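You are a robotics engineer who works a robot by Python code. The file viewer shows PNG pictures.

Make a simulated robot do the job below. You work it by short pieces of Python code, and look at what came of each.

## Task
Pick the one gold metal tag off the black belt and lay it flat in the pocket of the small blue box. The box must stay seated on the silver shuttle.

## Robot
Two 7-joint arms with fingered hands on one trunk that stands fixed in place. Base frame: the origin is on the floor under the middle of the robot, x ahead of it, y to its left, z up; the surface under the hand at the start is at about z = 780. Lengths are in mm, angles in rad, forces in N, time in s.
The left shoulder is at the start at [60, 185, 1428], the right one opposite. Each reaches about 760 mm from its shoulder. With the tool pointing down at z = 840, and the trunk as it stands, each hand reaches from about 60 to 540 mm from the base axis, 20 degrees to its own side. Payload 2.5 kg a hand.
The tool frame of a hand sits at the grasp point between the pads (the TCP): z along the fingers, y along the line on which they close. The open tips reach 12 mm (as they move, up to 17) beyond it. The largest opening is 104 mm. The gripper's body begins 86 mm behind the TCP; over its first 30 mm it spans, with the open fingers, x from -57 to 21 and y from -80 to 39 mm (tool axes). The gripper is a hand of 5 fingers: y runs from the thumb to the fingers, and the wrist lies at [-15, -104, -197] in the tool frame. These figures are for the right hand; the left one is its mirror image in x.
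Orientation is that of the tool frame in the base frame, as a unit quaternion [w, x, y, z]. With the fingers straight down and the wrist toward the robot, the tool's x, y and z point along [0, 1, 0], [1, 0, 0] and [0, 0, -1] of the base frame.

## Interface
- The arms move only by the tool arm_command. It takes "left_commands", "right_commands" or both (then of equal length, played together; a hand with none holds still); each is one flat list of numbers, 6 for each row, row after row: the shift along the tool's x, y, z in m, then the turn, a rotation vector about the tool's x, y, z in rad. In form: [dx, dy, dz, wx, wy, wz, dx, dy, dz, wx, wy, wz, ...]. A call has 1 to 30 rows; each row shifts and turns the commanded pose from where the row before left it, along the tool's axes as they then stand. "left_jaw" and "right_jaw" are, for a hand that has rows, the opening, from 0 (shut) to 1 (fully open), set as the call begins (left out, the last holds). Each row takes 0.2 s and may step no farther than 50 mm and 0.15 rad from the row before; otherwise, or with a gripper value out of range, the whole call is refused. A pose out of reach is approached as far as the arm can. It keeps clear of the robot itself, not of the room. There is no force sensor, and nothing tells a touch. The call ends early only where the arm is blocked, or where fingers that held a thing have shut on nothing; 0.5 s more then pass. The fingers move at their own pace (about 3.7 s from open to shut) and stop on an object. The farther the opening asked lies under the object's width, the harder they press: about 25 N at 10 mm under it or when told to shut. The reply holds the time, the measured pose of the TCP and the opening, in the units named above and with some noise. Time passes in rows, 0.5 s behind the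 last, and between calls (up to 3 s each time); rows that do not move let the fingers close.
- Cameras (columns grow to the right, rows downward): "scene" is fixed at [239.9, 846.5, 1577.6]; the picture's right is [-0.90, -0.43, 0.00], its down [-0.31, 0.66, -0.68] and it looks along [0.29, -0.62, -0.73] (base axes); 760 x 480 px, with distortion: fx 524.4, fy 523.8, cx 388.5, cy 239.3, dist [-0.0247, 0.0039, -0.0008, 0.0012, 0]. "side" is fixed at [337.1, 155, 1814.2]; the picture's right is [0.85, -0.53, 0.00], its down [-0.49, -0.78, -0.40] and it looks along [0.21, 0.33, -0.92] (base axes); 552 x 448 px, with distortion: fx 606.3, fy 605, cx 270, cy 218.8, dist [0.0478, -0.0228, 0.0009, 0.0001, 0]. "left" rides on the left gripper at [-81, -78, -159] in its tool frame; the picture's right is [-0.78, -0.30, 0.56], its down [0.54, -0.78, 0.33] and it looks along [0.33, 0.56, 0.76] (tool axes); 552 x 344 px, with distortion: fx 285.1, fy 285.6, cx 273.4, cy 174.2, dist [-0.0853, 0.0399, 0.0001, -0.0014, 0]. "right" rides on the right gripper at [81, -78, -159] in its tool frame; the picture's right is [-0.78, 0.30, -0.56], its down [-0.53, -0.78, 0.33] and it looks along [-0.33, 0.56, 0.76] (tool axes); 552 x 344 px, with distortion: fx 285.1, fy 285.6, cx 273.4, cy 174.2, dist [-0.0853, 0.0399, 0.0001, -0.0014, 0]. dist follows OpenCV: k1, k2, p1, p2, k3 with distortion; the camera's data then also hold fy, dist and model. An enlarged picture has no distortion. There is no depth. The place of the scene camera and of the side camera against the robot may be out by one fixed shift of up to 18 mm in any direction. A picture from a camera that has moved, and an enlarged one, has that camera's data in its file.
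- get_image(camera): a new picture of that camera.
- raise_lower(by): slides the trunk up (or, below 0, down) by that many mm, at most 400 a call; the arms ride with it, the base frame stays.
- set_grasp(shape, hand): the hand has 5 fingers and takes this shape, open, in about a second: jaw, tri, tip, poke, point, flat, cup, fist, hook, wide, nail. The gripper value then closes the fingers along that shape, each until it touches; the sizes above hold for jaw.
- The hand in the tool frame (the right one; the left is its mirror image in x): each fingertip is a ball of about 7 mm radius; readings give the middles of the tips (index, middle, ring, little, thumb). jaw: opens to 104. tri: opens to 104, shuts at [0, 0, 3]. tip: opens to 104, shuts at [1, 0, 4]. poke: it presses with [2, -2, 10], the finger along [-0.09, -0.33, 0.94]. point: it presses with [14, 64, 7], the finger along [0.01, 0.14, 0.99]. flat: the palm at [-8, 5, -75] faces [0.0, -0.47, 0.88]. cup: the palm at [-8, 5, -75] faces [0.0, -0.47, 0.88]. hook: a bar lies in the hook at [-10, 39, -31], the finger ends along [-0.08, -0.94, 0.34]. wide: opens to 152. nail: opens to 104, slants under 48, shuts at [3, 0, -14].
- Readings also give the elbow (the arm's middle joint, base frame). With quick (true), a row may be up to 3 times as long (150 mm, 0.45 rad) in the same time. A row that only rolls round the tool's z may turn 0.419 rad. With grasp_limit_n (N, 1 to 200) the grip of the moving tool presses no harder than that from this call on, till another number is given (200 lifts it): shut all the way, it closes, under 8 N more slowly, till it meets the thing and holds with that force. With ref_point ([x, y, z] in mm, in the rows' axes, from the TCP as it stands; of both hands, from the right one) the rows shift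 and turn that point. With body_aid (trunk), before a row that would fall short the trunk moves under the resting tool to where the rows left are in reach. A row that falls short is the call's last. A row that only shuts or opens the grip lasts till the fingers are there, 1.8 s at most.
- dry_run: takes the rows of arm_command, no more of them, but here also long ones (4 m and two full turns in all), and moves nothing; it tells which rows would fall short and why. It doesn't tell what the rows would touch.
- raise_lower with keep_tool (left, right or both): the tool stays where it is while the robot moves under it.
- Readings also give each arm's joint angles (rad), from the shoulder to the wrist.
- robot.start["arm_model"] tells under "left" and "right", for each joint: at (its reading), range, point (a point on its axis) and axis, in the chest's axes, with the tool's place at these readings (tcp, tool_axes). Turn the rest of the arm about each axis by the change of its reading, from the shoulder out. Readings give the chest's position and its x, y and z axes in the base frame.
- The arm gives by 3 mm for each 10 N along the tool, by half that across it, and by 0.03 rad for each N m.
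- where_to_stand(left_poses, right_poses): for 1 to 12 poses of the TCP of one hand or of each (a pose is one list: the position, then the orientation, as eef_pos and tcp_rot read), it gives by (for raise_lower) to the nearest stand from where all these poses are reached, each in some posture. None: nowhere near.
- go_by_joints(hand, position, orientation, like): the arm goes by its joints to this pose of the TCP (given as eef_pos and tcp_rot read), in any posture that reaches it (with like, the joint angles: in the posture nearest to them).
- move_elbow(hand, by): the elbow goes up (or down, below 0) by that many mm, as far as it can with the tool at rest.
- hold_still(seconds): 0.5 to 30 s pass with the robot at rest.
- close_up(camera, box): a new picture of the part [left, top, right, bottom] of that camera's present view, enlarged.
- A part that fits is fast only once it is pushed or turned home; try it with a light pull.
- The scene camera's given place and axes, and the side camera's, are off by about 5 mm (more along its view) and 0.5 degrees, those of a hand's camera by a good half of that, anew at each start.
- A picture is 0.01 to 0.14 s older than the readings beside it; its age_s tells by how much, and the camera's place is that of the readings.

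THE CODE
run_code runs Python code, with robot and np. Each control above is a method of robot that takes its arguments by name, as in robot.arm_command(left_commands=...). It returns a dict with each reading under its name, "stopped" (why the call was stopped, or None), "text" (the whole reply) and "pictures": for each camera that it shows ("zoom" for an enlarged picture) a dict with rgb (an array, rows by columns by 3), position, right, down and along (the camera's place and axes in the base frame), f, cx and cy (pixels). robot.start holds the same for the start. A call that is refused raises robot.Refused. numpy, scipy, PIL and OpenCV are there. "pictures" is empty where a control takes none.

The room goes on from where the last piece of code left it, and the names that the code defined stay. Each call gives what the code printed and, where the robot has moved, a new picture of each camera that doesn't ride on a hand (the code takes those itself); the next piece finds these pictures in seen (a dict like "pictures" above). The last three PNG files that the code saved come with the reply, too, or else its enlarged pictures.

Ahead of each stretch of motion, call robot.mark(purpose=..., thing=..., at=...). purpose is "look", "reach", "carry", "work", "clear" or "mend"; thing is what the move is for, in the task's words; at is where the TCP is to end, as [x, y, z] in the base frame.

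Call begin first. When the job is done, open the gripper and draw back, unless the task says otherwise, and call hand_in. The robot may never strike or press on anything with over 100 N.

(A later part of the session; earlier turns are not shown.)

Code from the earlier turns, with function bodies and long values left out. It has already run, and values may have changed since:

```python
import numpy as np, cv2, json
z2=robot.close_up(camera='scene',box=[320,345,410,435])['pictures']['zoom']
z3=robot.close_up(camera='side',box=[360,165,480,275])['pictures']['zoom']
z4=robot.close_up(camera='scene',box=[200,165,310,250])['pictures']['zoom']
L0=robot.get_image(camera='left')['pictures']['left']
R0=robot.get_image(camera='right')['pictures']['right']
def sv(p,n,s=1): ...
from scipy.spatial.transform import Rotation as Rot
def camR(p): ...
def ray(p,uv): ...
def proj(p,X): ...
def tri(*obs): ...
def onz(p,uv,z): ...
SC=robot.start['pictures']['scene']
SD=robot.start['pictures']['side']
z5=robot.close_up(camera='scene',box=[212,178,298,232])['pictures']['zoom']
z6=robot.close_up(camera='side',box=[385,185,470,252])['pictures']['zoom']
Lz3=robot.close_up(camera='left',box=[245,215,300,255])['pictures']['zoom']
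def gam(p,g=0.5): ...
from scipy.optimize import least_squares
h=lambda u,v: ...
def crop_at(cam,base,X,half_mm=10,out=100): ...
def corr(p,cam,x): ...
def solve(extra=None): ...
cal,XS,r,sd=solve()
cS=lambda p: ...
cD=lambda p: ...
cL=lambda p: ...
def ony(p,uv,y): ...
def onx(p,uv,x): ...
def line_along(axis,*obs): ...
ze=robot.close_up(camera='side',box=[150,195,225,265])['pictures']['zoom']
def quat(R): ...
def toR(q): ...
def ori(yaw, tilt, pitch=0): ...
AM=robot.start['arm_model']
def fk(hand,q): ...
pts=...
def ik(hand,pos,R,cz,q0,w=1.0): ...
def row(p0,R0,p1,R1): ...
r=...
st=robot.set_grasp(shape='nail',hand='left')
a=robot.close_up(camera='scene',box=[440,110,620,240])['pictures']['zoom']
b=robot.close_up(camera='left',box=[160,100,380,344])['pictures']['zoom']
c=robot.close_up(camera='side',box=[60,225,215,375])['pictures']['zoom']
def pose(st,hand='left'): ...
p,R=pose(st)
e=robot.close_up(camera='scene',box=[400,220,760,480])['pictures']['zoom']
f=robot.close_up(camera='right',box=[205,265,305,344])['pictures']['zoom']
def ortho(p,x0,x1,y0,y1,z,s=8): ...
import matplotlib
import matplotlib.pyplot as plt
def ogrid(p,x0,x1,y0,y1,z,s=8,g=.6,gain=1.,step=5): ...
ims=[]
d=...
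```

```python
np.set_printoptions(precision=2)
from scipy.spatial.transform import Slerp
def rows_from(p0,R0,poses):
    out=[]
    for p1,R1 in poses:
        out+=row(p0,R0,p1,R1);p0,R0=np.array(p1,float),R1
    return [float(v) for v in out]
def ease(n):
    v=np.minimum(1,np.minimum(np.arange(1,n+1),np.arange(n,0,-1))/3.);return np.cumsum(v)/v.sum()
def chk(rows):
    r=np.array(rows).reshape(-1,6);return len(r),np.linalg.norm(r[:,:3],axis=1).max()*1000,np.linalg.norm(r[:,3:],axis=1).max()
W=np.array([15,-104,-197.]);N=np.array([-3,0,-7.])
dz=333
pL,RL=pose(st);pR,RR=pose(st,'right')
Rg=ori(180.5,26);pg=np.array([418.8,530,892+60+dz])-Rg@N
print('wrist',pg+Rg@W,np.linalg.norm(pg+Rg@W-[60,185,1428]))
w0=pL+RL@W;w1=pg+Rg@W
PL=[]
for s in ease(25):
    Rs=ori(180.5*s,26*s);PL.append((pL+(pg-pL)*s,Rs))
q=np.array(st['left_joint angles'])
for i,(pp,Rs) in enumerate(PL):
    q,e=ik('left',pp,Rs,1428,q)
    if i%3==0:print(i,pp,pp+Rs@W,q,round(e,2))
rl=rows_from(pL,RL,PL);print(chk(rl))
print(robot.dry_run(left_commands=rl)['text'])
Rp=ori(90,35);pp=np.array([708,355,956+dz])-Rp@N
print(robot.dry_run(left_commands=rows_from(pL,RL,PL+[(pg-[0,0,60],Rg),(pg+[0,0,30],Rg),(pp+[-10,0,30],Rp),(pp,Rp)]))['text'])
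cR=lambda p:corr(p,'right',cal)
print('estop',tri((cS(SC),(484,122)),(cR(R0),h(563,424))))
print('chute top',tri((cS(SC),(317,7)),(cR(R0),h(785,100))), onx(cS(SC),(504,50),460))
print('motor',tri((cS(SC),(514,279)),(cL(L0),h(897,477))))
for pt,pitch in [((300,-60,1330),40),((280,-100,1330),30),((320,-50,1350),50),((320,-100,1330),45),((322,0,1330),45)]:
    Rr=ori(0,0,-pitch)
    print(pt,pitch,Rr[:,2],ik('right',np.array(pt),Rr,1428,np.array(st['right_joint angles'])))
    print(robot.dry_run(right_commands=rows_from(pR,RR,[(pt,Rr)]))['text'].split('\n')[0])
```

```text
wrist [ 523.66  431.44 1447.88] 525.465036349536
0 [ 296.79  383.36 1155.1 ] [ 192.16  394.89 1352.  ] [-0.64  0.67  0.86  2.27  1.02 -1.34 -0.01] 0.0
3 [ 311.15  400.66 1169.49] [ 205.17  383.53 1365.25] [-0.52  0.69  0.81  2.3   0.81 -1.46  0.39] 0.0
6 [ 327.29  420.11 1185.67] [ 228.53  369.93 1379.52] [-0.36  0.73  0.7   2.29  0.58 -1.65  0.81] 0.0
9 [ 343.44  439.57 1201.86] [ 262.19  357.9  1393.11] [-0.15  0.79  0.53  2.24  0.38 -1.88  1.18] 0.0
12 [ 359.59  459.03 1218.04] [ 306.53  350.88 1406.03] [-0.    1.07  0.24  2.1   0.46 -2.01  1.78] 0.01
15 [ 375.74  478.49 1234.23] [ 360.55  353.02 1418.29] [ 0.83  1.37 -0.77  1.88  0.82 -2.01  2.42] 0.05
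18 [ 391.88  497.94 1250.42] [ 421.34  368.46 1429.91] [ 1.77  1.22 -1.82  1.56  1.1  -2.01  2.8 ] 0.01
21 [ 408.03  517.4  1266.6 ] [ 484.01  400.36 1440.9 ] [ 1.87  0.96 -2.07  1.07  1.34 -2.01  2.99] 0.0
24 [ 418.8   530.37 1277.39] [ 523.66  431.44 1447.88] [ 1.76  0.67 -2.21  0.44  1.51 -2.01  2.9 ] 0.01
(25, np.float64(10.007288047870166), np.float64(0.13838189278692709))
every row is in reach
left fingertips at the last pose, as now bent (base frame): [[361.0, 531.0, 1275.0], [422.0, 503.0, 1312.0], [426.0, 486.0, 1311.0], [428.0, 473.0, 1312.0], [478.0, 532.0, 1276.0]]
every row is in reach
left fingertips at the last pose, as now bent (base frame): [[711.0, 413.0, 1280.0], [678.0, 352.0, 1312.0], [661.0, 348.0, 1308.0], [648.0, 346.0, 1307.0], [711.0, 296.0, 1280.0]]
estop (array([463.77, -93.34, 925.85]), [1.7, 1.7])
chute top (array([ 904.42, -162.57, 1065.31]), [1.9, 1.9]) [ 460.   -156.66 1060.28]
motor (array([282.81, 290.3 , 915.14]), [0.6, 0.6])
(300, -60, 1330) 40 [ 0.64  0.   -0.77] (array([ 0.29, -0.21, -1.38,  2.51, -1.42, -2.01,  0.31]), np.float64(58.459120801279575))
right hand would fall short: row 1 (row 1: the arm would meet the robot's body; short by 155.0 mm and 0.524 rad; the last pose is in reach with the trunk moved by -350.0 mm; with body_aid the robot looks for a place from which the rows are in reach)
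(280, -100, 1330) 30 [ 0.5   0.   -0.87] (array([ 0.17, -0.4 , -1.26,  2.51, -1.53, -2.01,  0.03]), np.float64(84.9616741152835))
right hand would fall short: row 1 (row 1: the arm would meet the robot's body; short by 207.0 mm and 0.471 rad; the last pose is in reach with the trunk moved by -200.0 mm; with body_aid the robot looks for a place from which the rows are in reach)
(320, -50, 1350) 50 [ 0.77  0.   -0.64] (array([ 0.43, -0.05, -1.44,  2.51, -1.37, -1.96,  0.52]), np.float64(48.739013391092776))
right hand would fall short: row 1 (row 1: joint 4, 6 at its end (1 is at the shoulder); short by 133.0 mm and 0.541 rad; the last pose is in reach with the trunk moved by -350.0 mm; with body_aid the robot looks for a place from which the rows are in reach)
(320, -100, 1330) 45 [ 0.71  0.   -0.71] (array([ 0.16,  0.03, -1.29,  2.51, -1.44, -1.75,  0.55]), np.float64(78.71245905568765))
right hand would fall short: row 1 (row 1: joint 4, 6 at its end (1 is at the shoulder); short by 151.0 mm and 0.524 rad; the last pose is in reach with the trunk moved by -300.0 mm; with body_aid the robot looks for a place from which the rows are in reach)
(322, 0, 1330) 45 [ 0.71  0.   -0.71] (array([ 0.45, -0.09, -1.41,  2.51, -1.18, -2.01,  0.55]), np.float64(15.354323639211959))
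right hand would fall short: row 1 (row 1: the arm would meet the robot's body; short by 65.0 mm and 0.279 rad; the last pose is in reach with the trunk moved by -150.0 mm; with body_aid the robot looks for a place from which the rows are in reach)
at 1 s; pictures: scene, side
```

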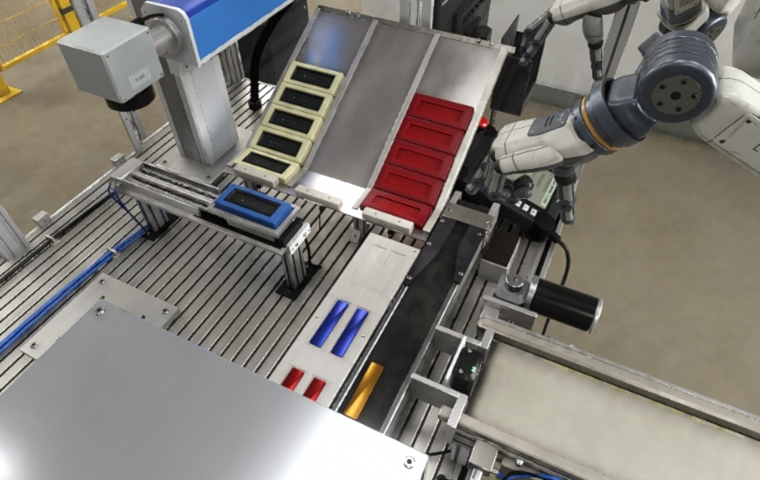

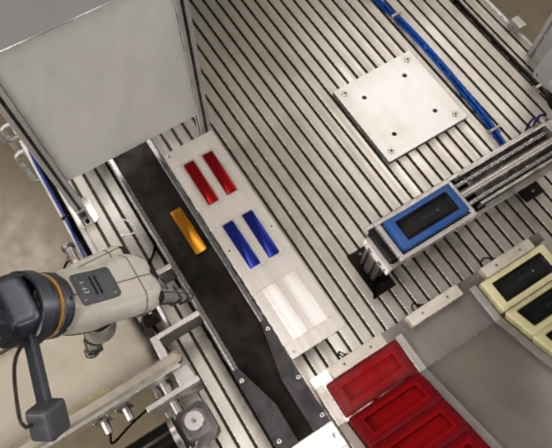

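```python
for uv in [(720,30),(665,130)]: print('table edge',onz(cS(e_pic:=robot.close_up(camera='scene',box=[400,220,760,480])['pictures']['zoom']),h(*uv),785))
for x in (230,250,270): print('post',x,[onx(cS(d),h(*uv),x).round() for uv in [(890,260),(940,290),(965,30),(1025,30)]])
for uv in [(850,230),(1100,80)]:
    o,v=ray(cR(R0),h(*uv));print('post2',ony(cR(R0),h(*uv),-220))
q0=np.array(st['right_joint angles']);lo,hi=np.array(AM['right']['range']).T
HP=np.array([[x,y,z] for x in(-58,24) for y in(-68,74) for z in(-60,11)]+[[81,-78,-159]])
def f(q):
    p,R,pts=fk('right',q);H=p+HP@R.T+[0,0,1095];pts=pts+[0,0,1095]
    A=np.vstack([H,pts[3:],(pts[4]+pts[5])/2])
    return np.r_[10*(q-q0),np.maximum(0,985-H[:,2]),np.maximum(0,H[:,0]-415),np.maximum(0,H[:8,1]-70),np.maximum(0,pts[3,0]-165),np.maximum(0,225-pts[5,0]),np.maximum(0,130-np.linalg.norm(A[:,:2]-[270,-230],axis=1))]
r=least_squares(f,np.clip(q0,lo+.11,hi-.11),bounds=(lo+.1,hi-.1));qR=r.x
p_,R_,pts=fk('right',qR);print(qR,r.fun[7:].max(),p_+[0,0,1095],R_,pts+[0,0,1095])
def jpath(hand,qa,qb,n,cz,p0,R0):
    pa,Ra,_=fk(hand,qa);off=p0-pa
    out=[]
    for s in ease(n):
        pp,Rr,_=fk(hand,qa+(qb-qa)*s);out.append((pp+off,Rot.from_matrix(Rr).as_matrix()))
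    return out
PR=jpath('right',q0,qR,12,1428,pR,RR);rr=rows_from(pR,RR,PR);print(chk(rr));print(robot.dry_run(right_commands=rr)['text'])
# family of left postures at the grasp
for t,yy in ((26,530),(26,527),(28,527),(24,527)):
  Rg=ori(180.5,t);pg=np.array([418.8,yy,892])-Rg@N
  for j3 in (-2.5,-2,-1.5,-1):
    q,e=ik('left',pg,Rg,1095,np.array([1.76,.67,j3,.44,-j3-.7,-1.9,2.9]));print(t,yy,q,round(e,2),fk('left',q)[2][3]+[0,0,1095])
```

```text
table edge [228.33  -2.92 785.  ]
table edge [238.94  87.58 785.  ]
Traceback (most recent call last):
  File "code15", line 3, in <module>
    for x in (230,250,270): print('post',x,[onx(cS(d),h(*uv),x).round() for uv in [(890,260),(940,290),(965,30),(1025,30)]])
                                                ~~^^^
  File "code8", line 2, in <lambda>
    cS=lambda p:corr(p,'scene',cal); cD=lambda p:corr(p,'side',cal); cL=lambda p:corr(p,'left',cal)
                ~~~~^^^^^^^^^^^^^^^
  File "code7", line 20, in corr
    k=names.index(cam);d=x[3+6*k:9+6*k];R=camR(p)
                                          ~~~~^^^
  File "code3", line 5, in camR
    M=np.array([p['right'],p['down'],p['along']],float)
                ~^^^^^^^^^
IndexError: only integers, slices (`:`), ellipsis (`...`), numpy.newaxis (`None`) and integer or boolean arrays are valid indices
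at 1 s; pictures: 109_zoom.png, 110_zoom.png
```

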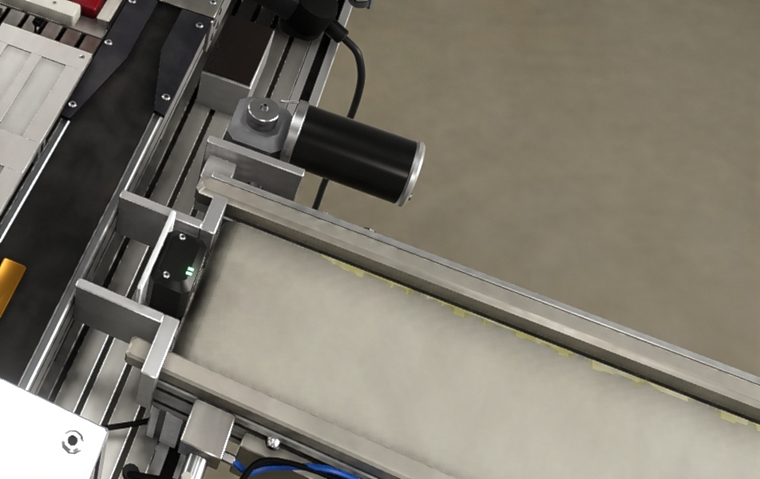

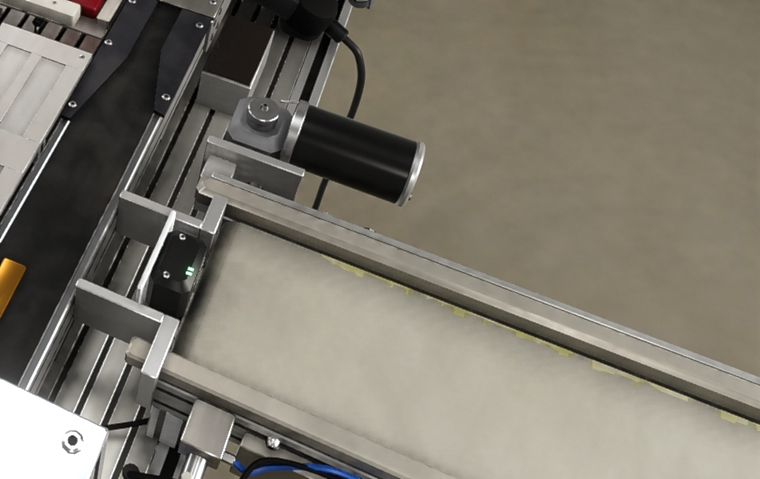

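```python
zpost=robot.close_up(camera='scene',box=[380,0,760,240])['pictures']['zoom']
for x in (230,250,270): print('post',x,[onx(cS(zpost),h(*uv),x).round() for uv in [(890,260),(940,290),(965,30),(1025,30)]])
for uv in [(850,230),(1100,80)]:
    print('post2',ony(cR(R0),h(*uv),-220))
q0=np.array(st['right_joint angles']);lo,hi=np.array(AM['right']['range']).T
HP=np.array([[x,y,z] for x in(-58,24) for y in(-68,74) for z in(-60,11)]+[[81,-78,-159]])
def f(q):
    p,R,pts=fk('right',q);H=p+HP@R.T+[0,0,1095];pts=pts+[0,0,1095]
    A=np.vstack([H,pts[3:],(pts[4]+pts[5])/2])
    return np.r_[10*(q-q0),np.maximum(0,985-H[:,2]),np.maximum(0,H[:,0]-415),np.maximum(0,H[:8,1]-70),np.maximum(0,pts[3,0]-165),np.maximum(0,225-pts[5,0]),np.maximum(0,130-np.linalg.norm(A[:,:2]-[270,-230],axis=1))]
r=least_squares(f,np.clip(q0,lo+.11,hi-.11),bounds=(lo+.1,hi-.1));qR=r.x
p_,R_,pts=fk('right',qR);print(qR,r.fun[7:].max(),p_+[0,0,1095],R_,pts+[0,0,1095])
def jpath(hand,qa,qb,n,cz,p0,R0):
    pa,Ra,_=fk(hand,qa);off=p0-pa
    out=[]
    for s in ease(n):
        pp,Rr,_=fk(hand,qa+(qb-qa)*s);out.append((pp+off,Rot.from_matrix(Rr).as_matrix()))
    return out
PR=jpath('right',q0,qR,12,1428,pR,RR);rr=rows_from(pR,RR,PR);print(chk(rr));print(robot.dry_run(right_commands=rr)['text'])
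for t,yy in ((26,530),(26,527),(28,527),(24,527)):
  Rg=ori(180.5,t);pg=np.array([418.8,yy,892])-Rg@N
  for j3 in (-2.5,-2,-1.5,-1):
    q,e=ik('left',pg,Rg,1095,np.array([1.76,.67,j3,.44,-j3-.7,-1.9,2.9]));print(t,yy,q,round(e,2),fk('left',q)[2][3]+[0,0,1095])
```

```text
post 230 [array([ 230., 1345., 1818.]), array([  230., -3087.,  -407.]), array([ 230., 1338., 1762.]), array([   230., -43315., -15244.])]
post 250 [array([ 250.,  482., 1392.]), array([ 250., 3851., 3084.]), array([ 250.,  487., 1435.]), array([  250., 34438., 14365.])]
post 270 [array([ 270., -381.,  966.]), array([  270., 10790.,  6575.]), array([ 270., -364., 1107.]), array([   270., 112192.,  43975.])]
post2 [ 698.13 -220.   1107.44]
post2 [ 721.33 -220.   1294.85]
[ 0.37 -0.05 -1.11  2.06 -1.86 -1.65  1.  ] 1.1298030678298687 [ 392.67  -73.4  1064.83] [[ 0.59  0.01  0.81]
 [ 0.78 -0.27 -0.57]
 [ 0.22  0.96 -0.17]] [[  60.   -126.2  1095.  ]
 [  60.   -185.   1095.  ]
 [  89.22 -180.64 1019.56]
 [ 165.5  -152.72  847.75]
 [ 191.11  -79.89  884.65]
 [ 223.96   55.2   993.9 ]
 [ 259.62   21.29 1018.42]]
(12, np.float64(32.97096551047132), np.float64(0.16138480189916674))
every row is in reach
right fingertips at the last pose, as now bent (base frame): [[399.0, -86.0, 1455.0], [390.0, -100.0, 1452.0], [376.0, -111.0, 1449.0], [352.0, -111.0, 1447.0], [394.0, -58.0, 1341.0]]
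26 530 [ 1.67  0.62 -2.48  0.41  1.82 -1.85  2.94] 0.0 [ 287.47  331.74 1100.91]
26 530 [ 1.58  0.67 -1.98  0.41  1.37 -1.94  2.95] 0.0 [ 282.3   339.42 1088.17]
26 530 [ 1.49  0.69 -1.6   0.41  1.04 -2.01  2.92] 0.02 [ 280.36  341.29 1076.98]
26 530 [ 1.49  0.69 -1.6   0.41  1.04 -2.01  2.92] 0.07 [ 280.51  341.06 1076.86]
26 527 [ 1.68  0.63 -2.48  0.45  1.82 -1.85  2.97] 0.0 [ 286.23  333.47 1104.37]
26 527 [ 1.58  0.69 -1.98  0.45  1.38 -1.95  2.97] 0.0 [ 280.45  342.11 1089.88]
26 527 [ 1.51  0.7  -1.67  0.45  1.11 -2.01  2.95] 0.02 [ 278.55  344.1  1079.69]
26 527 [ 1.51  0.7  -1.67  0.45  1.11 -2.01  2.95] 0.05 [ 278.63  343.98 1079.61]
28 527 [ 1.7   0.61 -2.57  0.48  1.87 -1.82  3.  ] 0.81 [ 287.63  331.1  1107.23]
28 527 [ 1.52  0.71 -1.72  0.5   1.14 -2.    3.  ] 0.09 [ 276.39  347.11 1080.63]
28 527 [ 1.51  0.72 -1.71  0.5   1.13 -2.01  3.  ] 0.02 [ 276.13  347.4  1080.08]
28 527 [ 1.51  0.72 -1.7   0.5   1.13 -2.01  3.  ] 0.04 [ 276.18  347.33 1080.03]
24 527 [ 1.66  0.62 -2.47  0.38  1.83 -1.86  2.91] 0.01 [ 288.15  330.74 1099.48]
24 527 [ 1.57  0.67 -1.97  0.38  1.39 -1.95  2.91] 0.0 [ 283.62  337.49 1088.07]
24 527 [ 1.5   0.68 -1.61  0.38  1.07 -2.01  2.89] 0.02 [ 282.08  339.02 1078.72]
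24 527 [ 1.5   0.68 -1.61  0.38  1.07 -2.01  2.89] 0.08 [ 282.29  338.71 1078.57]
at 1 s; pictures: scene, side, 111_zoom.png
```

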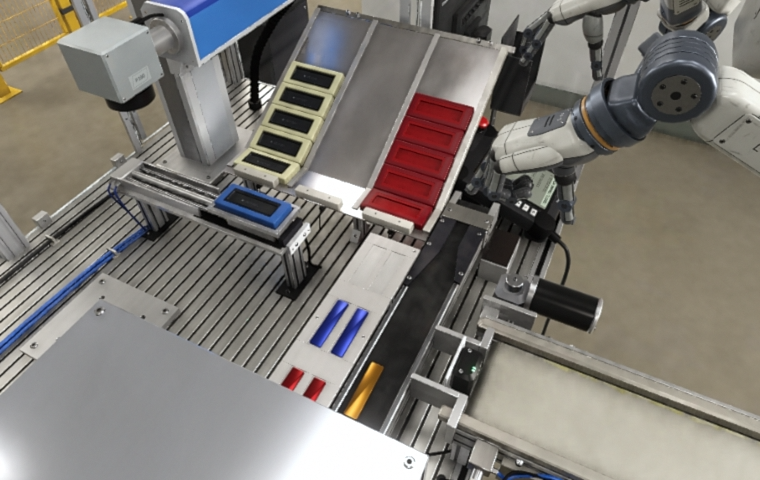

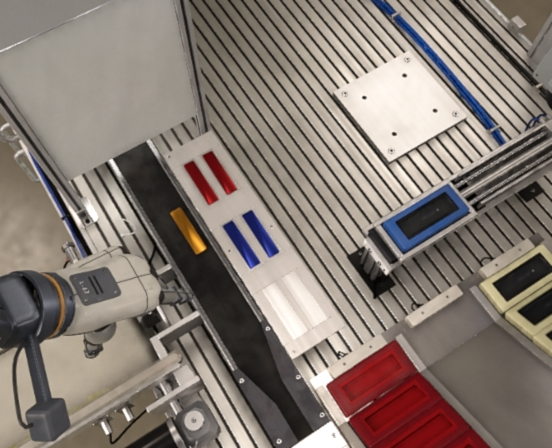

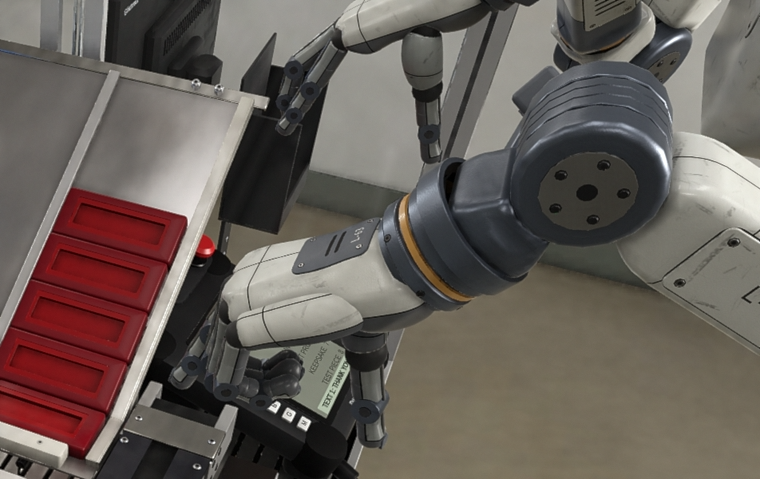

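```python
print('table -y edge',onz(cR(R0),h(575,470),785),onz(cR(R0),h(510,660),785))
def f(q):
    p,R,pts=fk('right',q);H=p+HP@R.T+[0,0,1095];pts=pts+[0,0,1095]
    return np.r_[10*(q-q0),np.maximum(0,960-H[:,2]),np.maximum(0,H[:,0]-415),np.maximum(0,H[:8,1]-90),np.maximum(0,-70-H[:8,1]),np.maximum(0,pts[3,0]-150),np.maximum(0,215-pts[5,0])]
r=least_squares(f,np.clip(q0,lo+.11,hi-.11),bounds=(lo+.1,hi-.1));qR=r.x
p_,R_,pts=fk('right',qR);print(qR,r.fun[7:].max(),p_+[0,0,1095],R_,pts[3:]+[0,0,1095],p_+HP@R_.T+[0,0,1095])
PR=jpath('right',q0,qR,13,1428,pR,RR);rr=rows_from(pR,RR,PR);print(chk(rr))
pv=np.array([440,460,1240.])
PL=[(pL+(pv-pL)*s,ori(75*s,18*s)) for s in ease(13)]
rl=rows_from(pL,RL,PL);print(chk(rl))
print(robot.dry_run(left_commands=rl,right_commands=rr)['text'])
Rg=ori(180.5,25);pg=np.array([418.8,528,892+60+dz])-Rg@N
PL2=[(pv+(pg-pv)*s,ori(75+105.5*s,18+7*s)) for s in ease(15)]
print(robot.dry_run(left_commands=rows_from(pL,RL,PL+PL2+[(pg-[0,0,60],Rg)]))['text'])
```

```text
table -y edge [ 505.63 -204.03  785.  ] [ 298.1  -196.99  785.  ]
[ 0.31 -0.04 -1.17  1.98 -1.92 -1.43  0.99] 1.2979906565083184 [ 394.43  -13.97 1063.99] [[ 0.48  0.    0.88]
 [ 0.88 -0.   -0.48]
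 [-0.    1.   -0.  ]] [[ 150.71 -156.09  841.54]
 [ 176.69  -79.17  868.53]
 [ 213.7    67.37  960.3 ]
 [ 252.39   46.34  993.22]] [[ 313.72  -36.11  996.28]
 [ 376.06  -70.09  996.  ]
 [ 314.28  -36.26 1138.28]
 [ 376.62  -70.24 1138.  ]
 [ 352.96   35.89  996.21]
 [ 415.3     1.91  995.92]
 [ 353.53   35.73 1138.2 ]
 [ 415.87    1.75 1137.92]
 [ 293.28  133.33  986.55]]
(13, np.float64(30.083264563367894), np.float64(0.15387806248862268))
(13, np.float64(16.947007829707506), np.float64(0.12237500056033462))
every row is in reach
left fingertips at the last pose, as now bent (base frame): [[457.0, 516.0, 1237.0], [419.0, 463.0, 1278.0], [401.0, 463.0, 1280.0], [388.0, 465.0, 1282.0], [426.0, 403.0, 1238.0]]
right fingertips at the last pose, as now bent (base frame): [[400.0, -10.0, 1455.0], [393.0, -25.0, 1456.0], [381.0, -38.0, 1456.0], [357.0, -43.0, 1454.0], [396.0, -15.0, 1338.0]]
every row is in reach
left fingertips at the last pose, as now bent (base frame): [[362.0, 529.0, 1215.0], [423.0, 502.0, 1253.0], [427.0, 484.0, 1252.0], [429.0, 472.0, 1253.0], [479.0, 529.0, 1216.0]]
at 1 s; pictures: scene, side
```

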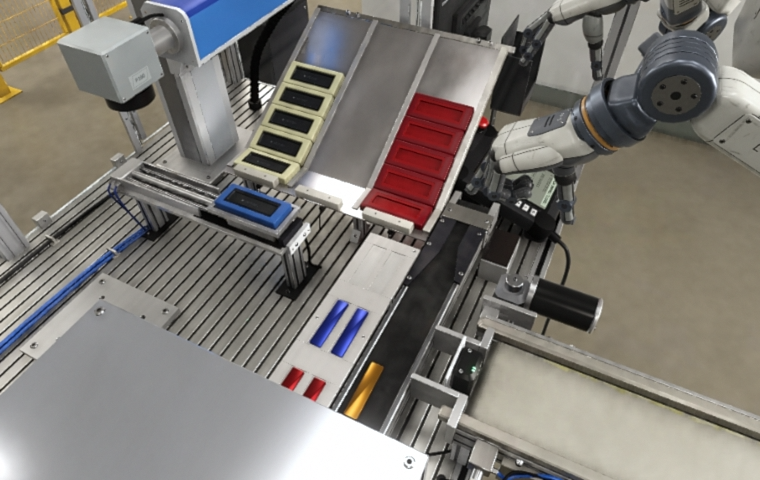

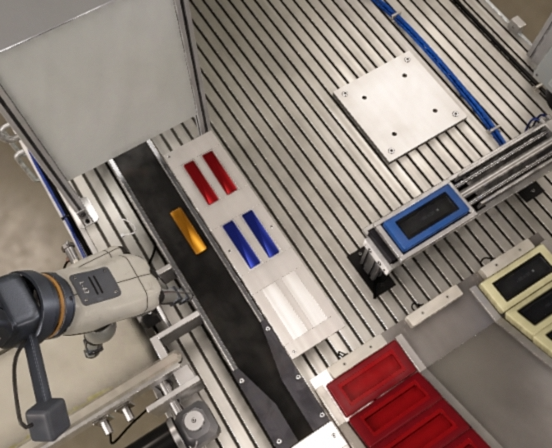

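```python
PR=jpath('right',q0,qR,14,1428,pR,RR);rr=rows_from(pR,RR,PR)
PL=[(pL+(pv-pL)*s,ori(75*s,18*s)) for s in ease(14)];rl=rows_from(pL,RL,PL)
print(chk(rr),chk(rl))
robot.mark(purpose='reach',thing='gold metal tag',at=[419,528,885])
st=robot.arm_command(left_commands=rl,right_commands=rr,left_jaw=30/104);print(st['text'])
cmd=PL[-1];st1=st
def zoom_at(cam,X,mag=4):
    base={'scene':cS(SC),'side':cD(SD)}.get(cam) or corr(robot.get_image(camera=cam)['pictures'][cam],cam,cal)
    uv=proj(base,X)[0];H,Wd=base['rgb'].shape[:2];w,hh=Wd/mag/2,H/mag/2
    l=int(np.clip(uv[0]-w,0,Wd-2*w));t=int(np.clip(uv[1]-hh,0,H-2*hh))
    return robot.close_up(camera=cam,box=[l,t,int(l+2*w),int(t+2*hh)])['pictures']['zoom']
p,R=pose(st)
n1s=zoom_at('scene',p+R@[0,0,-30],5);n1l=zoom_at('left',p+R@[0,0,-20],3);L1=robot.get_image(camera='left')['pictures']['left']
sv(gam(n1s,.6),'a',2);sv(gam(n1l,.6),'b',2);sv(L1,'c',2)
```

```text
(14, np.float64(27.671815440552407), np.float64(0.14114421455207346)) (14, np.float64(15.53475717723191), np.float64(0.11217765991996244))
clock: 4.5
left_eef_pos: [406.7, 440.4, 1216.9]
left_tcp_rot: [0.116, 0.279, 0.953, -0.034]
left_width: 30.3
left_shape: nail
left_fingertips: [[-1.8, 21.9, -13.6], [9.3, -4.9, -46.9], [25.1, -6.7, -55.2], [35.9, -7.9, -62.4], [-0.8, -22.6, -15.1]]
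left_joint angles: [-0.035, 0.937, 0.421, 2.039, 0.583, -1.637, 1.093]
left_elbow: [72.6, 406.7, 1274.0]
right_eef_pos: [423.1, -23.4, 1323.3]
right_tcp_rot: [0.463, 0.703, 0.451, 0.296]
right_width: 103.9
right_shape: jaw
right_fingertips: [[5.9, 57.8, 3.2], [-10.3, 58.2, 3.9], [-27.9, 59.2, 0.0], [-42.5, 57.0, -19.0], [-0.7, -59.5, 1.5]]
right_joint angles: [0.417, 0.016, -1.216, 2.04, -1.468, -1.696, 0.955]
right_elbow: [172.5, -172.9, 1187.0]
left joints allow a turn about the tool's z of: [2.793, -2.094]
right joints allow a turn about the tool's z of: [0.349, -4.363]
trunk travel left (down, up): [-824.0, 116.0]
chest position: [1.2, 0.6, 1428.2]
chest axes: [[1.0, 0.0, -0.0003], [0.0, 1.0, 0.0001], [0.0003, -0.0001, 1.0]]
stopped in row 12 (right hand): the arm was blocked; the commanded pose is now the measured one
at 5 s; pictures: scene, side, a.png, b.png, c.png
```

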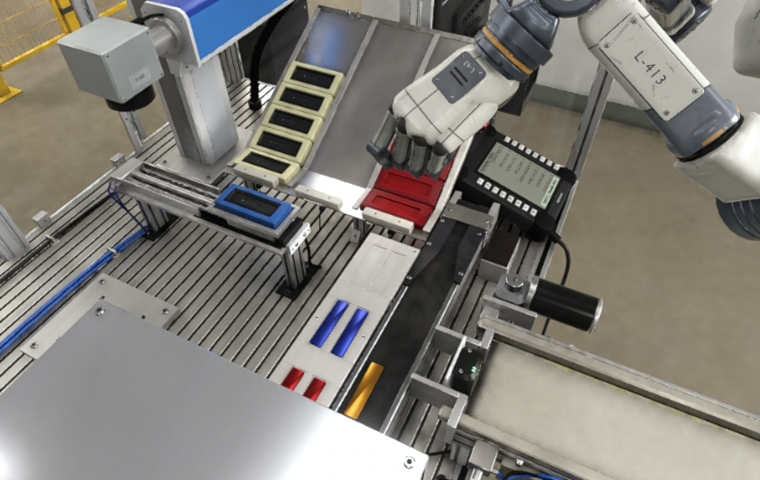

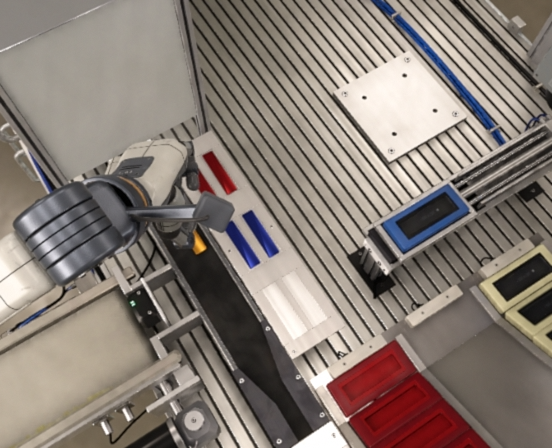

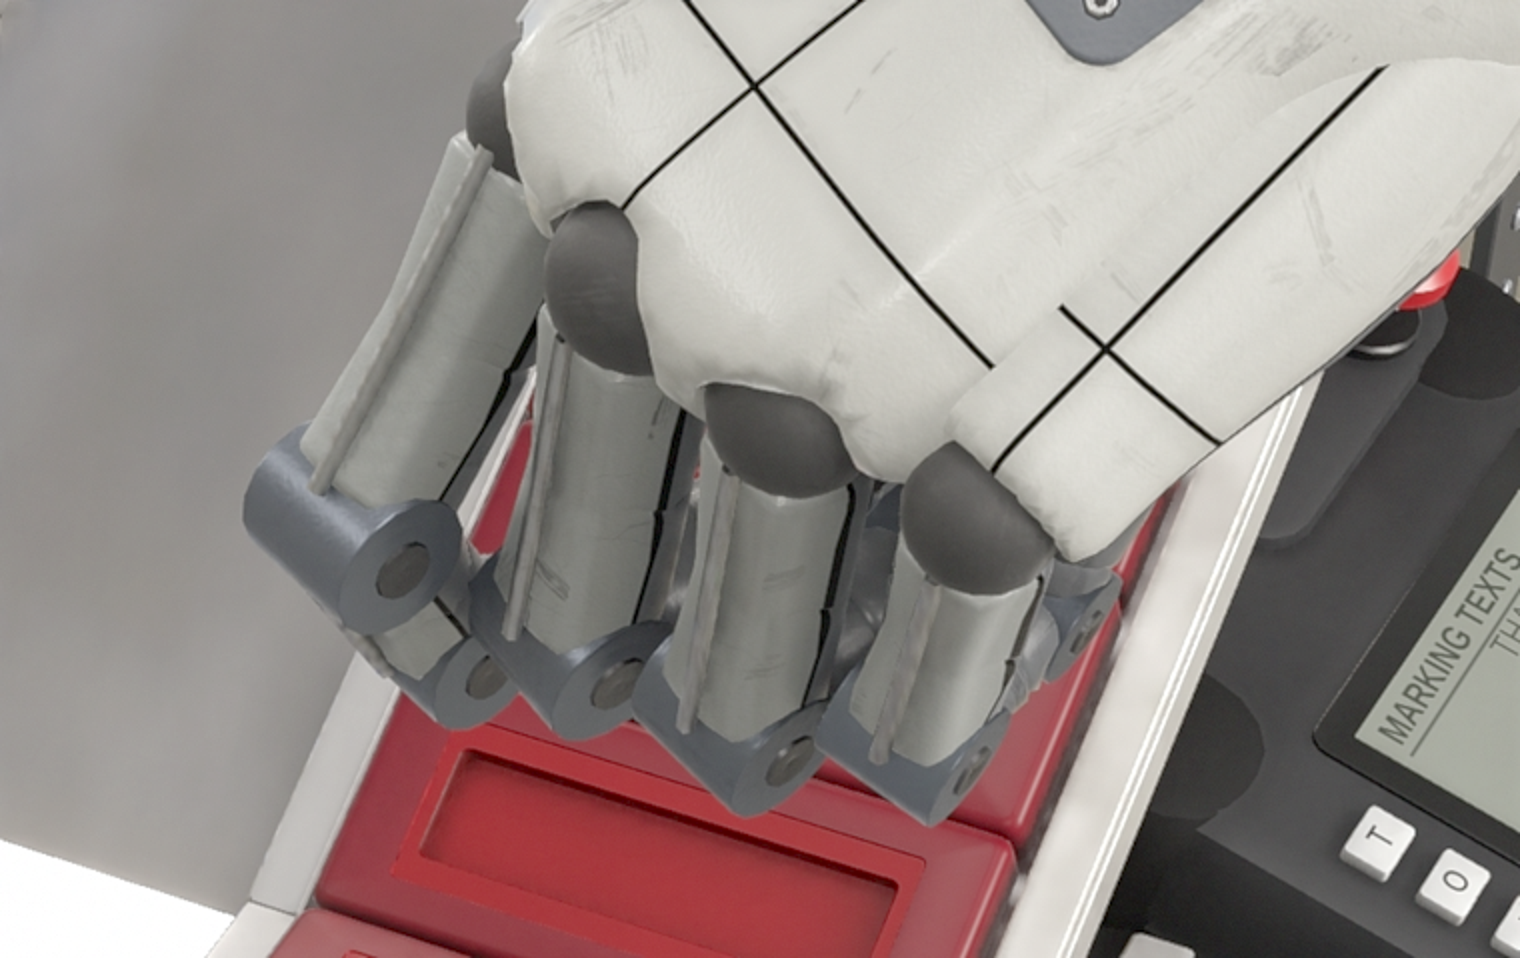

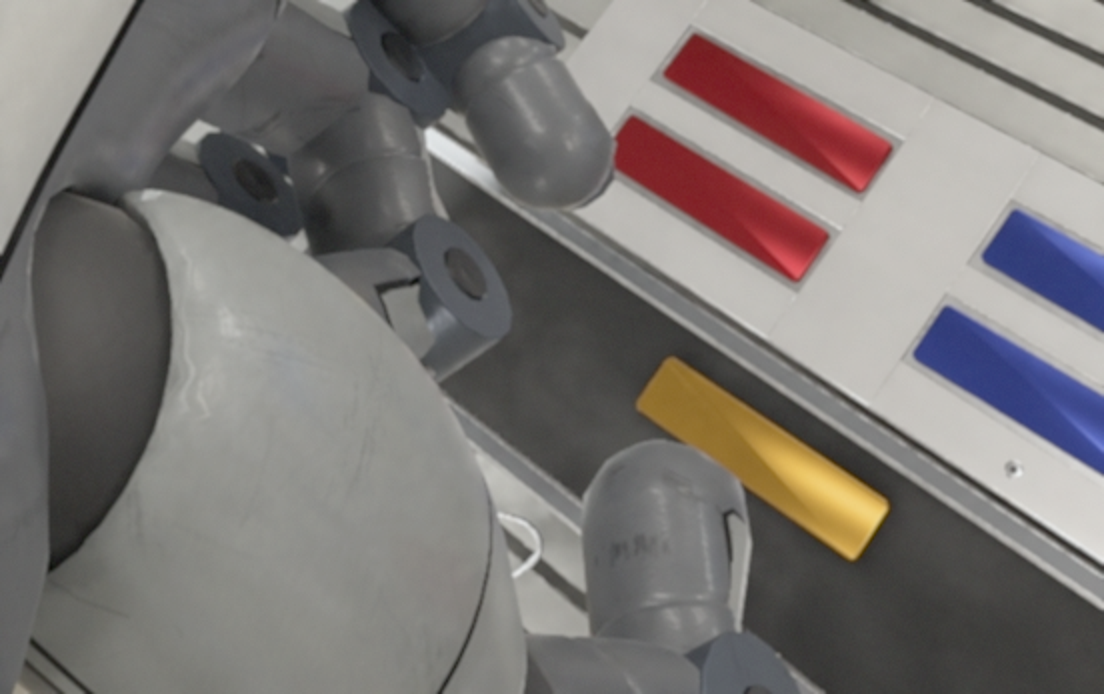

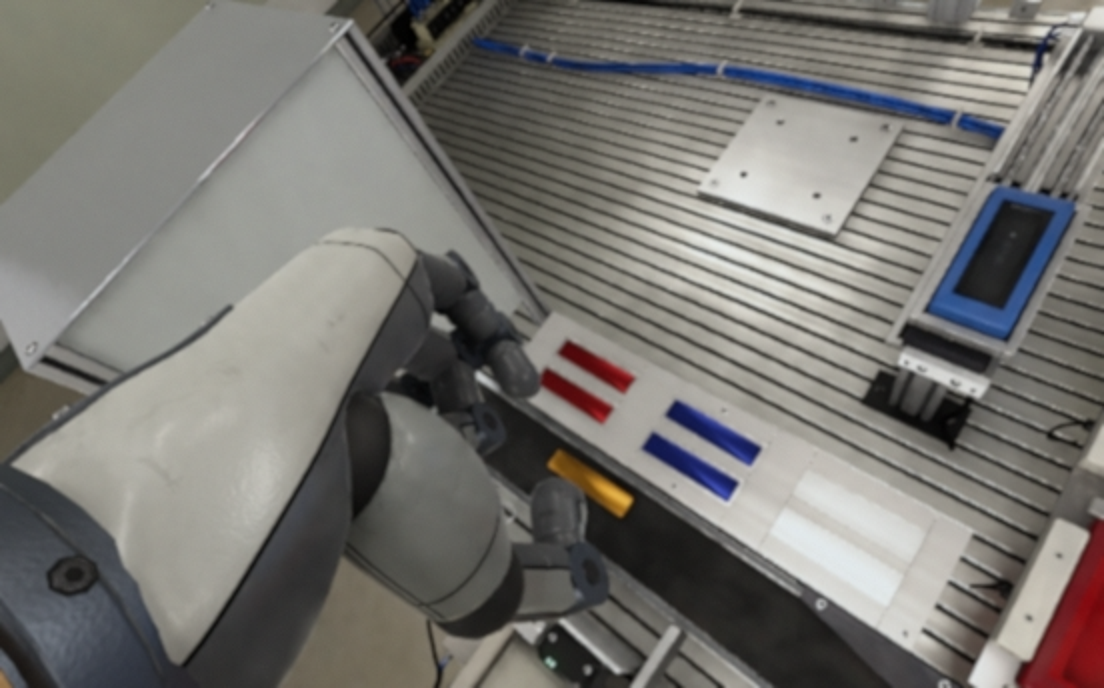

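```python
R1=robot.get_image(camera='right')['pictures']['right'];sv(R1,'a',2)
zp2=robot.close_up(camera='scene',box=[440,0,760,202])['pictures']['zoom'];sv(gam(zp2,.7),'b',2)
for i in (8,9,10,11,12,13):print(i,PR[i][0],PR[i][0]+PR[i][1]@[-15,-104,-197],PL[i][0])
pR,RR=pose(st,'right');print(pR+RR@[-15,-104,-197])
pts=fk('right',st['right_joint angles'])[2]+[0,0,1428];print(pts,proj(cS(zp2),pts)*2)
```

```text
8 [ 426.01  -24.65 1295.88] [ 216.2    49.89 1312.32] [ 391.67  433.73 1211.1 ]
9 [ 423.36  -26.12 1322.2 ] [ 215.47   54.09 1308.06] [ 403.75  440.3  1218.33]
10 [ 416.91  -25.13 1348.44] [ 214.66   58.21 1303.73] [ 415.83  446.87 1225.55]
11 [ 406.83  -21.47 1373.95] [ 213.76   62.24 1299.34] [ 427.92  453.43 1232.78]
12 [ 398.2   -17.5  1390.22] [ 213.12   64.87 1296.37] [ 435.97  457.81 1237.59]
13 [ 393.35  -15.05 1398.06] [ 212.78   66.18 1294.87] [ 440.  460. 1240.]
[ 215.05   55.72 1305.78]
[[  60.   -126.2  1428.  ]
 [  60.   -185.   1428.  ]
 [  92.77 -186.28 1353.92]
 [ 175.78 -170.6  1183.68]
 [ 194.77  -92.24 1212.33]
 [ 213.47   56.94 1305.38]
 [ 261.99   34.61 1318.42]] [[1928.86 -683.47]
 [1904.85 -725.55]
 [1628.83 -441.7 ]
 [1116.54   73.65]
 [1071.4    69.78]
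 [1078.9   -66.17]
 [ 924.85 -171.17]]
at 5 s; pictures: a.png, b.png
```

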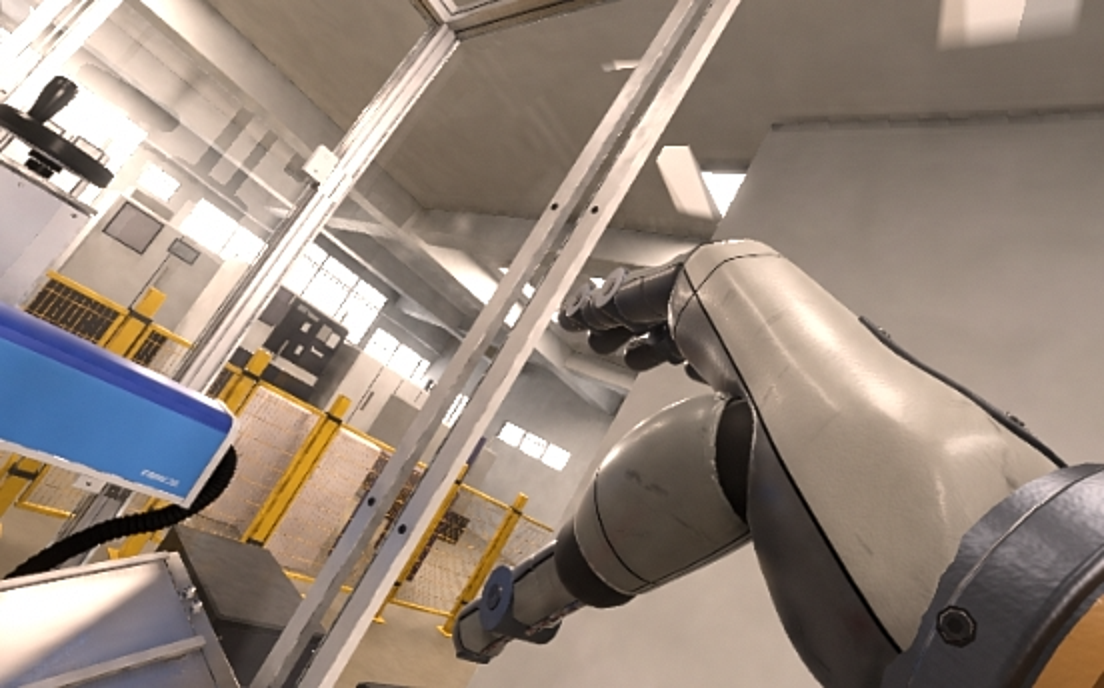

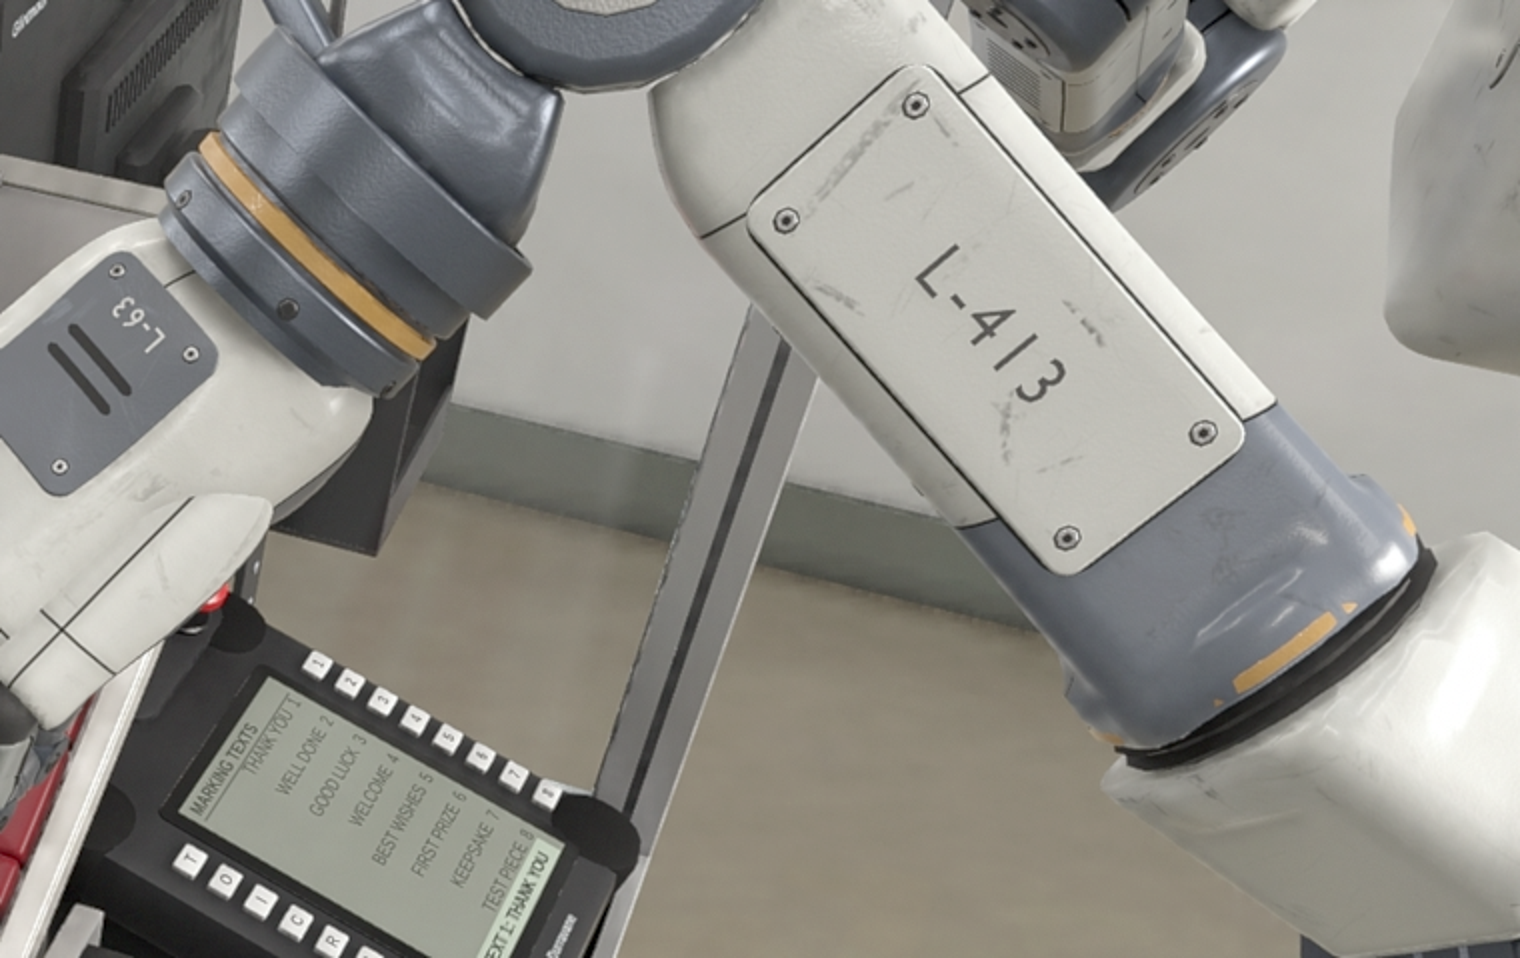

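```python
q0=np.array(st['right_joint angles'])
def f(q):
    p,R,pts=fk('right',q);H=p+HP@R.T+[0,0,1095];pts=pts+[0,0,1095]
    return np.r_[10*(q-q0),np.maximum(0,955-H[:,2]),np.maximum(0,H[:,0]-420),np.maximum(0,H[:8,1]-90),np.maximum(0,-90-H[:8,1]),np.maximum(0,pts[3,0]-143),np.maximum(0,pts[3,1]+166),np.maximum(0,210-pts[5,0])]
r=least_squares(f,np.clip(q0,lo+.11,hi-.11),bounds=(lo+.1,hi-.1));qR=r.x
p_,R_,pts=fk('right',qR);print(qR,r.fun[7:].max(),p_+[0,0,1095],R_,pts[3:]+[0,0,1095],p_+HP@R_.T+[0,0,1095])
for s in np.linspace(0,1,6):
    a_,_,pts=fk('right',q0+(qR-q0)*s);print(a_,pts[3])
print('doc holder',[ony(cS(zpost),h(*uv),y).round() for y in(-150,-190) for uv in [(605,255),(490,228),(552,66)]])
print('holder top in right cam',tri((cS(zpost),h(552,66)),(cR(R1),h(400,684))))
print('pendant keys',tri((cS(zp2),h(317,663)),(cR(R0),h(533,501))),tri((cS(zp2),h(190,860)),(cR(R0),h(377,400))),tri((cS(zp2),h(416,719)),(cR(R0),h(502,559))))
```

```text
[ 0.29  0.01 -1.19  1.95 -1.9  -1.56  1.  ] 0.3055899017995216 [ 391.98  -33.04 1024.14] [[ 0.54  0.08  0.84]
 [ 0.84 -0.03 -0.54]
 [-0.02  1.   -0.09]] [[ 143.25 -168.48  837.9 ]
 [ 169.9   -89.73  858.13]
 [ 209.69   63.25  937.36]
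 [ 249.31   38.72  966.54]] [[ 304.81  -47.73  962.7 ]
 [ 364.41  -85.82  956.58]
 [ 316.62  -52.   1104.15]
 [ 376.23  -90.09 1098.02]
 [ 348.84   21.43  961.12]
 [ 408.44  -16.66  954.99]
 [ 360.65   17.16 1102.56]
 [ 420.25  -20.93 1096.43]
 [ 295.5   122.91  958.6 ]]
[ 421.76  -22.57 -104.65] [ 175.78 -170.6  -244.32]
[417.66 -26.77 -97.78] [ 169.41 -170.18 -247.21]
[412.56 -30.03 -90.9 ] [ 162.97 -169.75 -249.94]
[406.53 -32.22 -84.07] [ 156.46 -169.33 -252.49]
[399.64 -33.26 -77.37] [ 149.89 -168.91 -254.88]
[391.98 -33.04 -70.86] [ 143.25 -168.48 -257.1 ]
doc holder [array([ 398., -150., 1051.]), array([ 458., -150., 1052.]), array([ 442., -150., 1139.]), array([ 404., -190., 1031.]), array([ 467., -190., 1031.]), array([ 450., -190., 1122.])]
holder top in right cam (array([ 413.93,   -6.43, 1222.87]), [19.5, 19.5])
pendant keys (array([ 409.67, -112.81,  884.06]), [0.1, 0.1]) (array([418.93,  44.94, 881.68]), [0.1, 0.1]) (array([ 358.17, -110.41,  869.73]), [0.6, 0.6])
at 5 s; pictures: none, as the robot has not moved
```

```python
tgt=p_+[0,0,1428]
robot.mark(purpose='mend',thing='right arm, clear of the frame post',at=[float(v) for v in tgt])
st=robot.go_by_joints(hand='right',position=[float(v) for v in tgt],orientation=quat(R_),like=[float(v) for v in qR]);print(st['text'])
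p,R=pose(st1)
def ontool(pic,uv,x,p,R,ax=0):
    o,v=ray(pic,uv);o=R.T@(o-p);v=R.T@v;return o+v*(x-o[ax])/v[ax]
for n,pic,uv,x in [('thumb IP',L1,(590,577),-11),('index DIP',n1l,(398,55),-11),('mid DIP',n1l,(465,272),1),('mid PIP',n1l,(255,180),2),('index ball',n1l,(550,148),-1.8),('thumb ball',n1l,(662,512),-.8),('index nail a',n1l,(612,172),-5),('index nail b',n1l,(575,208),1)]:
    print(n,ontool(cL(pic),h(*uv),x,p,R))
for n,uv,x in [('index PIP',(402,570),4),('index DIP',(485,676),6),('mid PIP',(617,685),20),('ring PIP',(790,760),36),('little PIP',(970,768),50),('little DIP',(1083,632),46)]:
    print(n,ontool(cS(n1s),h(*uv),x,p,R))
n1d=zoom_at('side',p+R@[0,0,-20],6);sv(gam(n1d,.6),'a',2)
lb1=zoom_at('left',XS['f11']-[20,0,0],4);sv(gam(lb1,.6),'b',2)
```

```text
clock: 5.6
left_eef_pos: [405.6, 439.5, 1216.4]
left_tcp_rot: [0.116, 0.279, 0.953, -0.034]
left_width: 30.3
left_shape: nail
left_fingertips: [[-1.8, 21.9, -13.6], [9.3, -4.9, -46.9], [25.1, -6.7, -55.2], [35.9, -7.9, -62.4], [-0.8, -22.6, -15.1]]
left_joint angles: [-0.035, 0.935, 0.422, 2.04, 0.583, -1.637, 1.093]
left_elbow: [74.3, 404.7, 1272.1]
right_eef_pos: [391.2, -33.6, 1357.0]
right_tcp_rot: [0.596, 0.642, 0.36, 0.319]
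right_width: 103.9
right_shape: jaw
right_fingertips: [[5.9, 57.8, 3.2], [-10.3, 58.2, 3.9], [-27.9, 59.2, 0.0], [-42.5, 57.0, -19.0], [-0.7, -59.5, 1.5]]
right_joint angles: [0.368, 0.04, -1.258, 1.953, -1.84, -1.644, 0.977]
right_elbow: [163.1, -177.2, 1177.1]
trunk travel left (down, up): [-824.0, 116.0]
chest position: [1.0, 0.8, 1427.7]
chest axes: [[1.0, 0.0, -0.0001], [0.0, 1.0, -0.0001], [0.0001, 0.0001, 1.0]]
thumb IP [-11.   -45.7  -25.84]
index DIP [-11.    17.92 -51.02]
mid DIP [  1.     6.29 -31.49]
mid PIP [  2.     8.91 -59.08]
index ball [ -1.8   27.56 -11.06]
thumb ball [ -0.8  -18.02 -11.07]
index nail a [-5.   24.47 -4.19]
index nail b [ 1.   22.83 -4.64]
index PIP [  4.    49.07 -45.99]
index DIP [  6.    37.59 -25.88]
mid PIP [ 20.    32.55 -37.59]
ring PIP [ 36.    22.53 -38.72]
little PIP [ 50.    12.83 -48.41]
little DIP [ 46.    -0.87 -57.31]
at 6 s; pictures: scene, side, a.png, b.png
```

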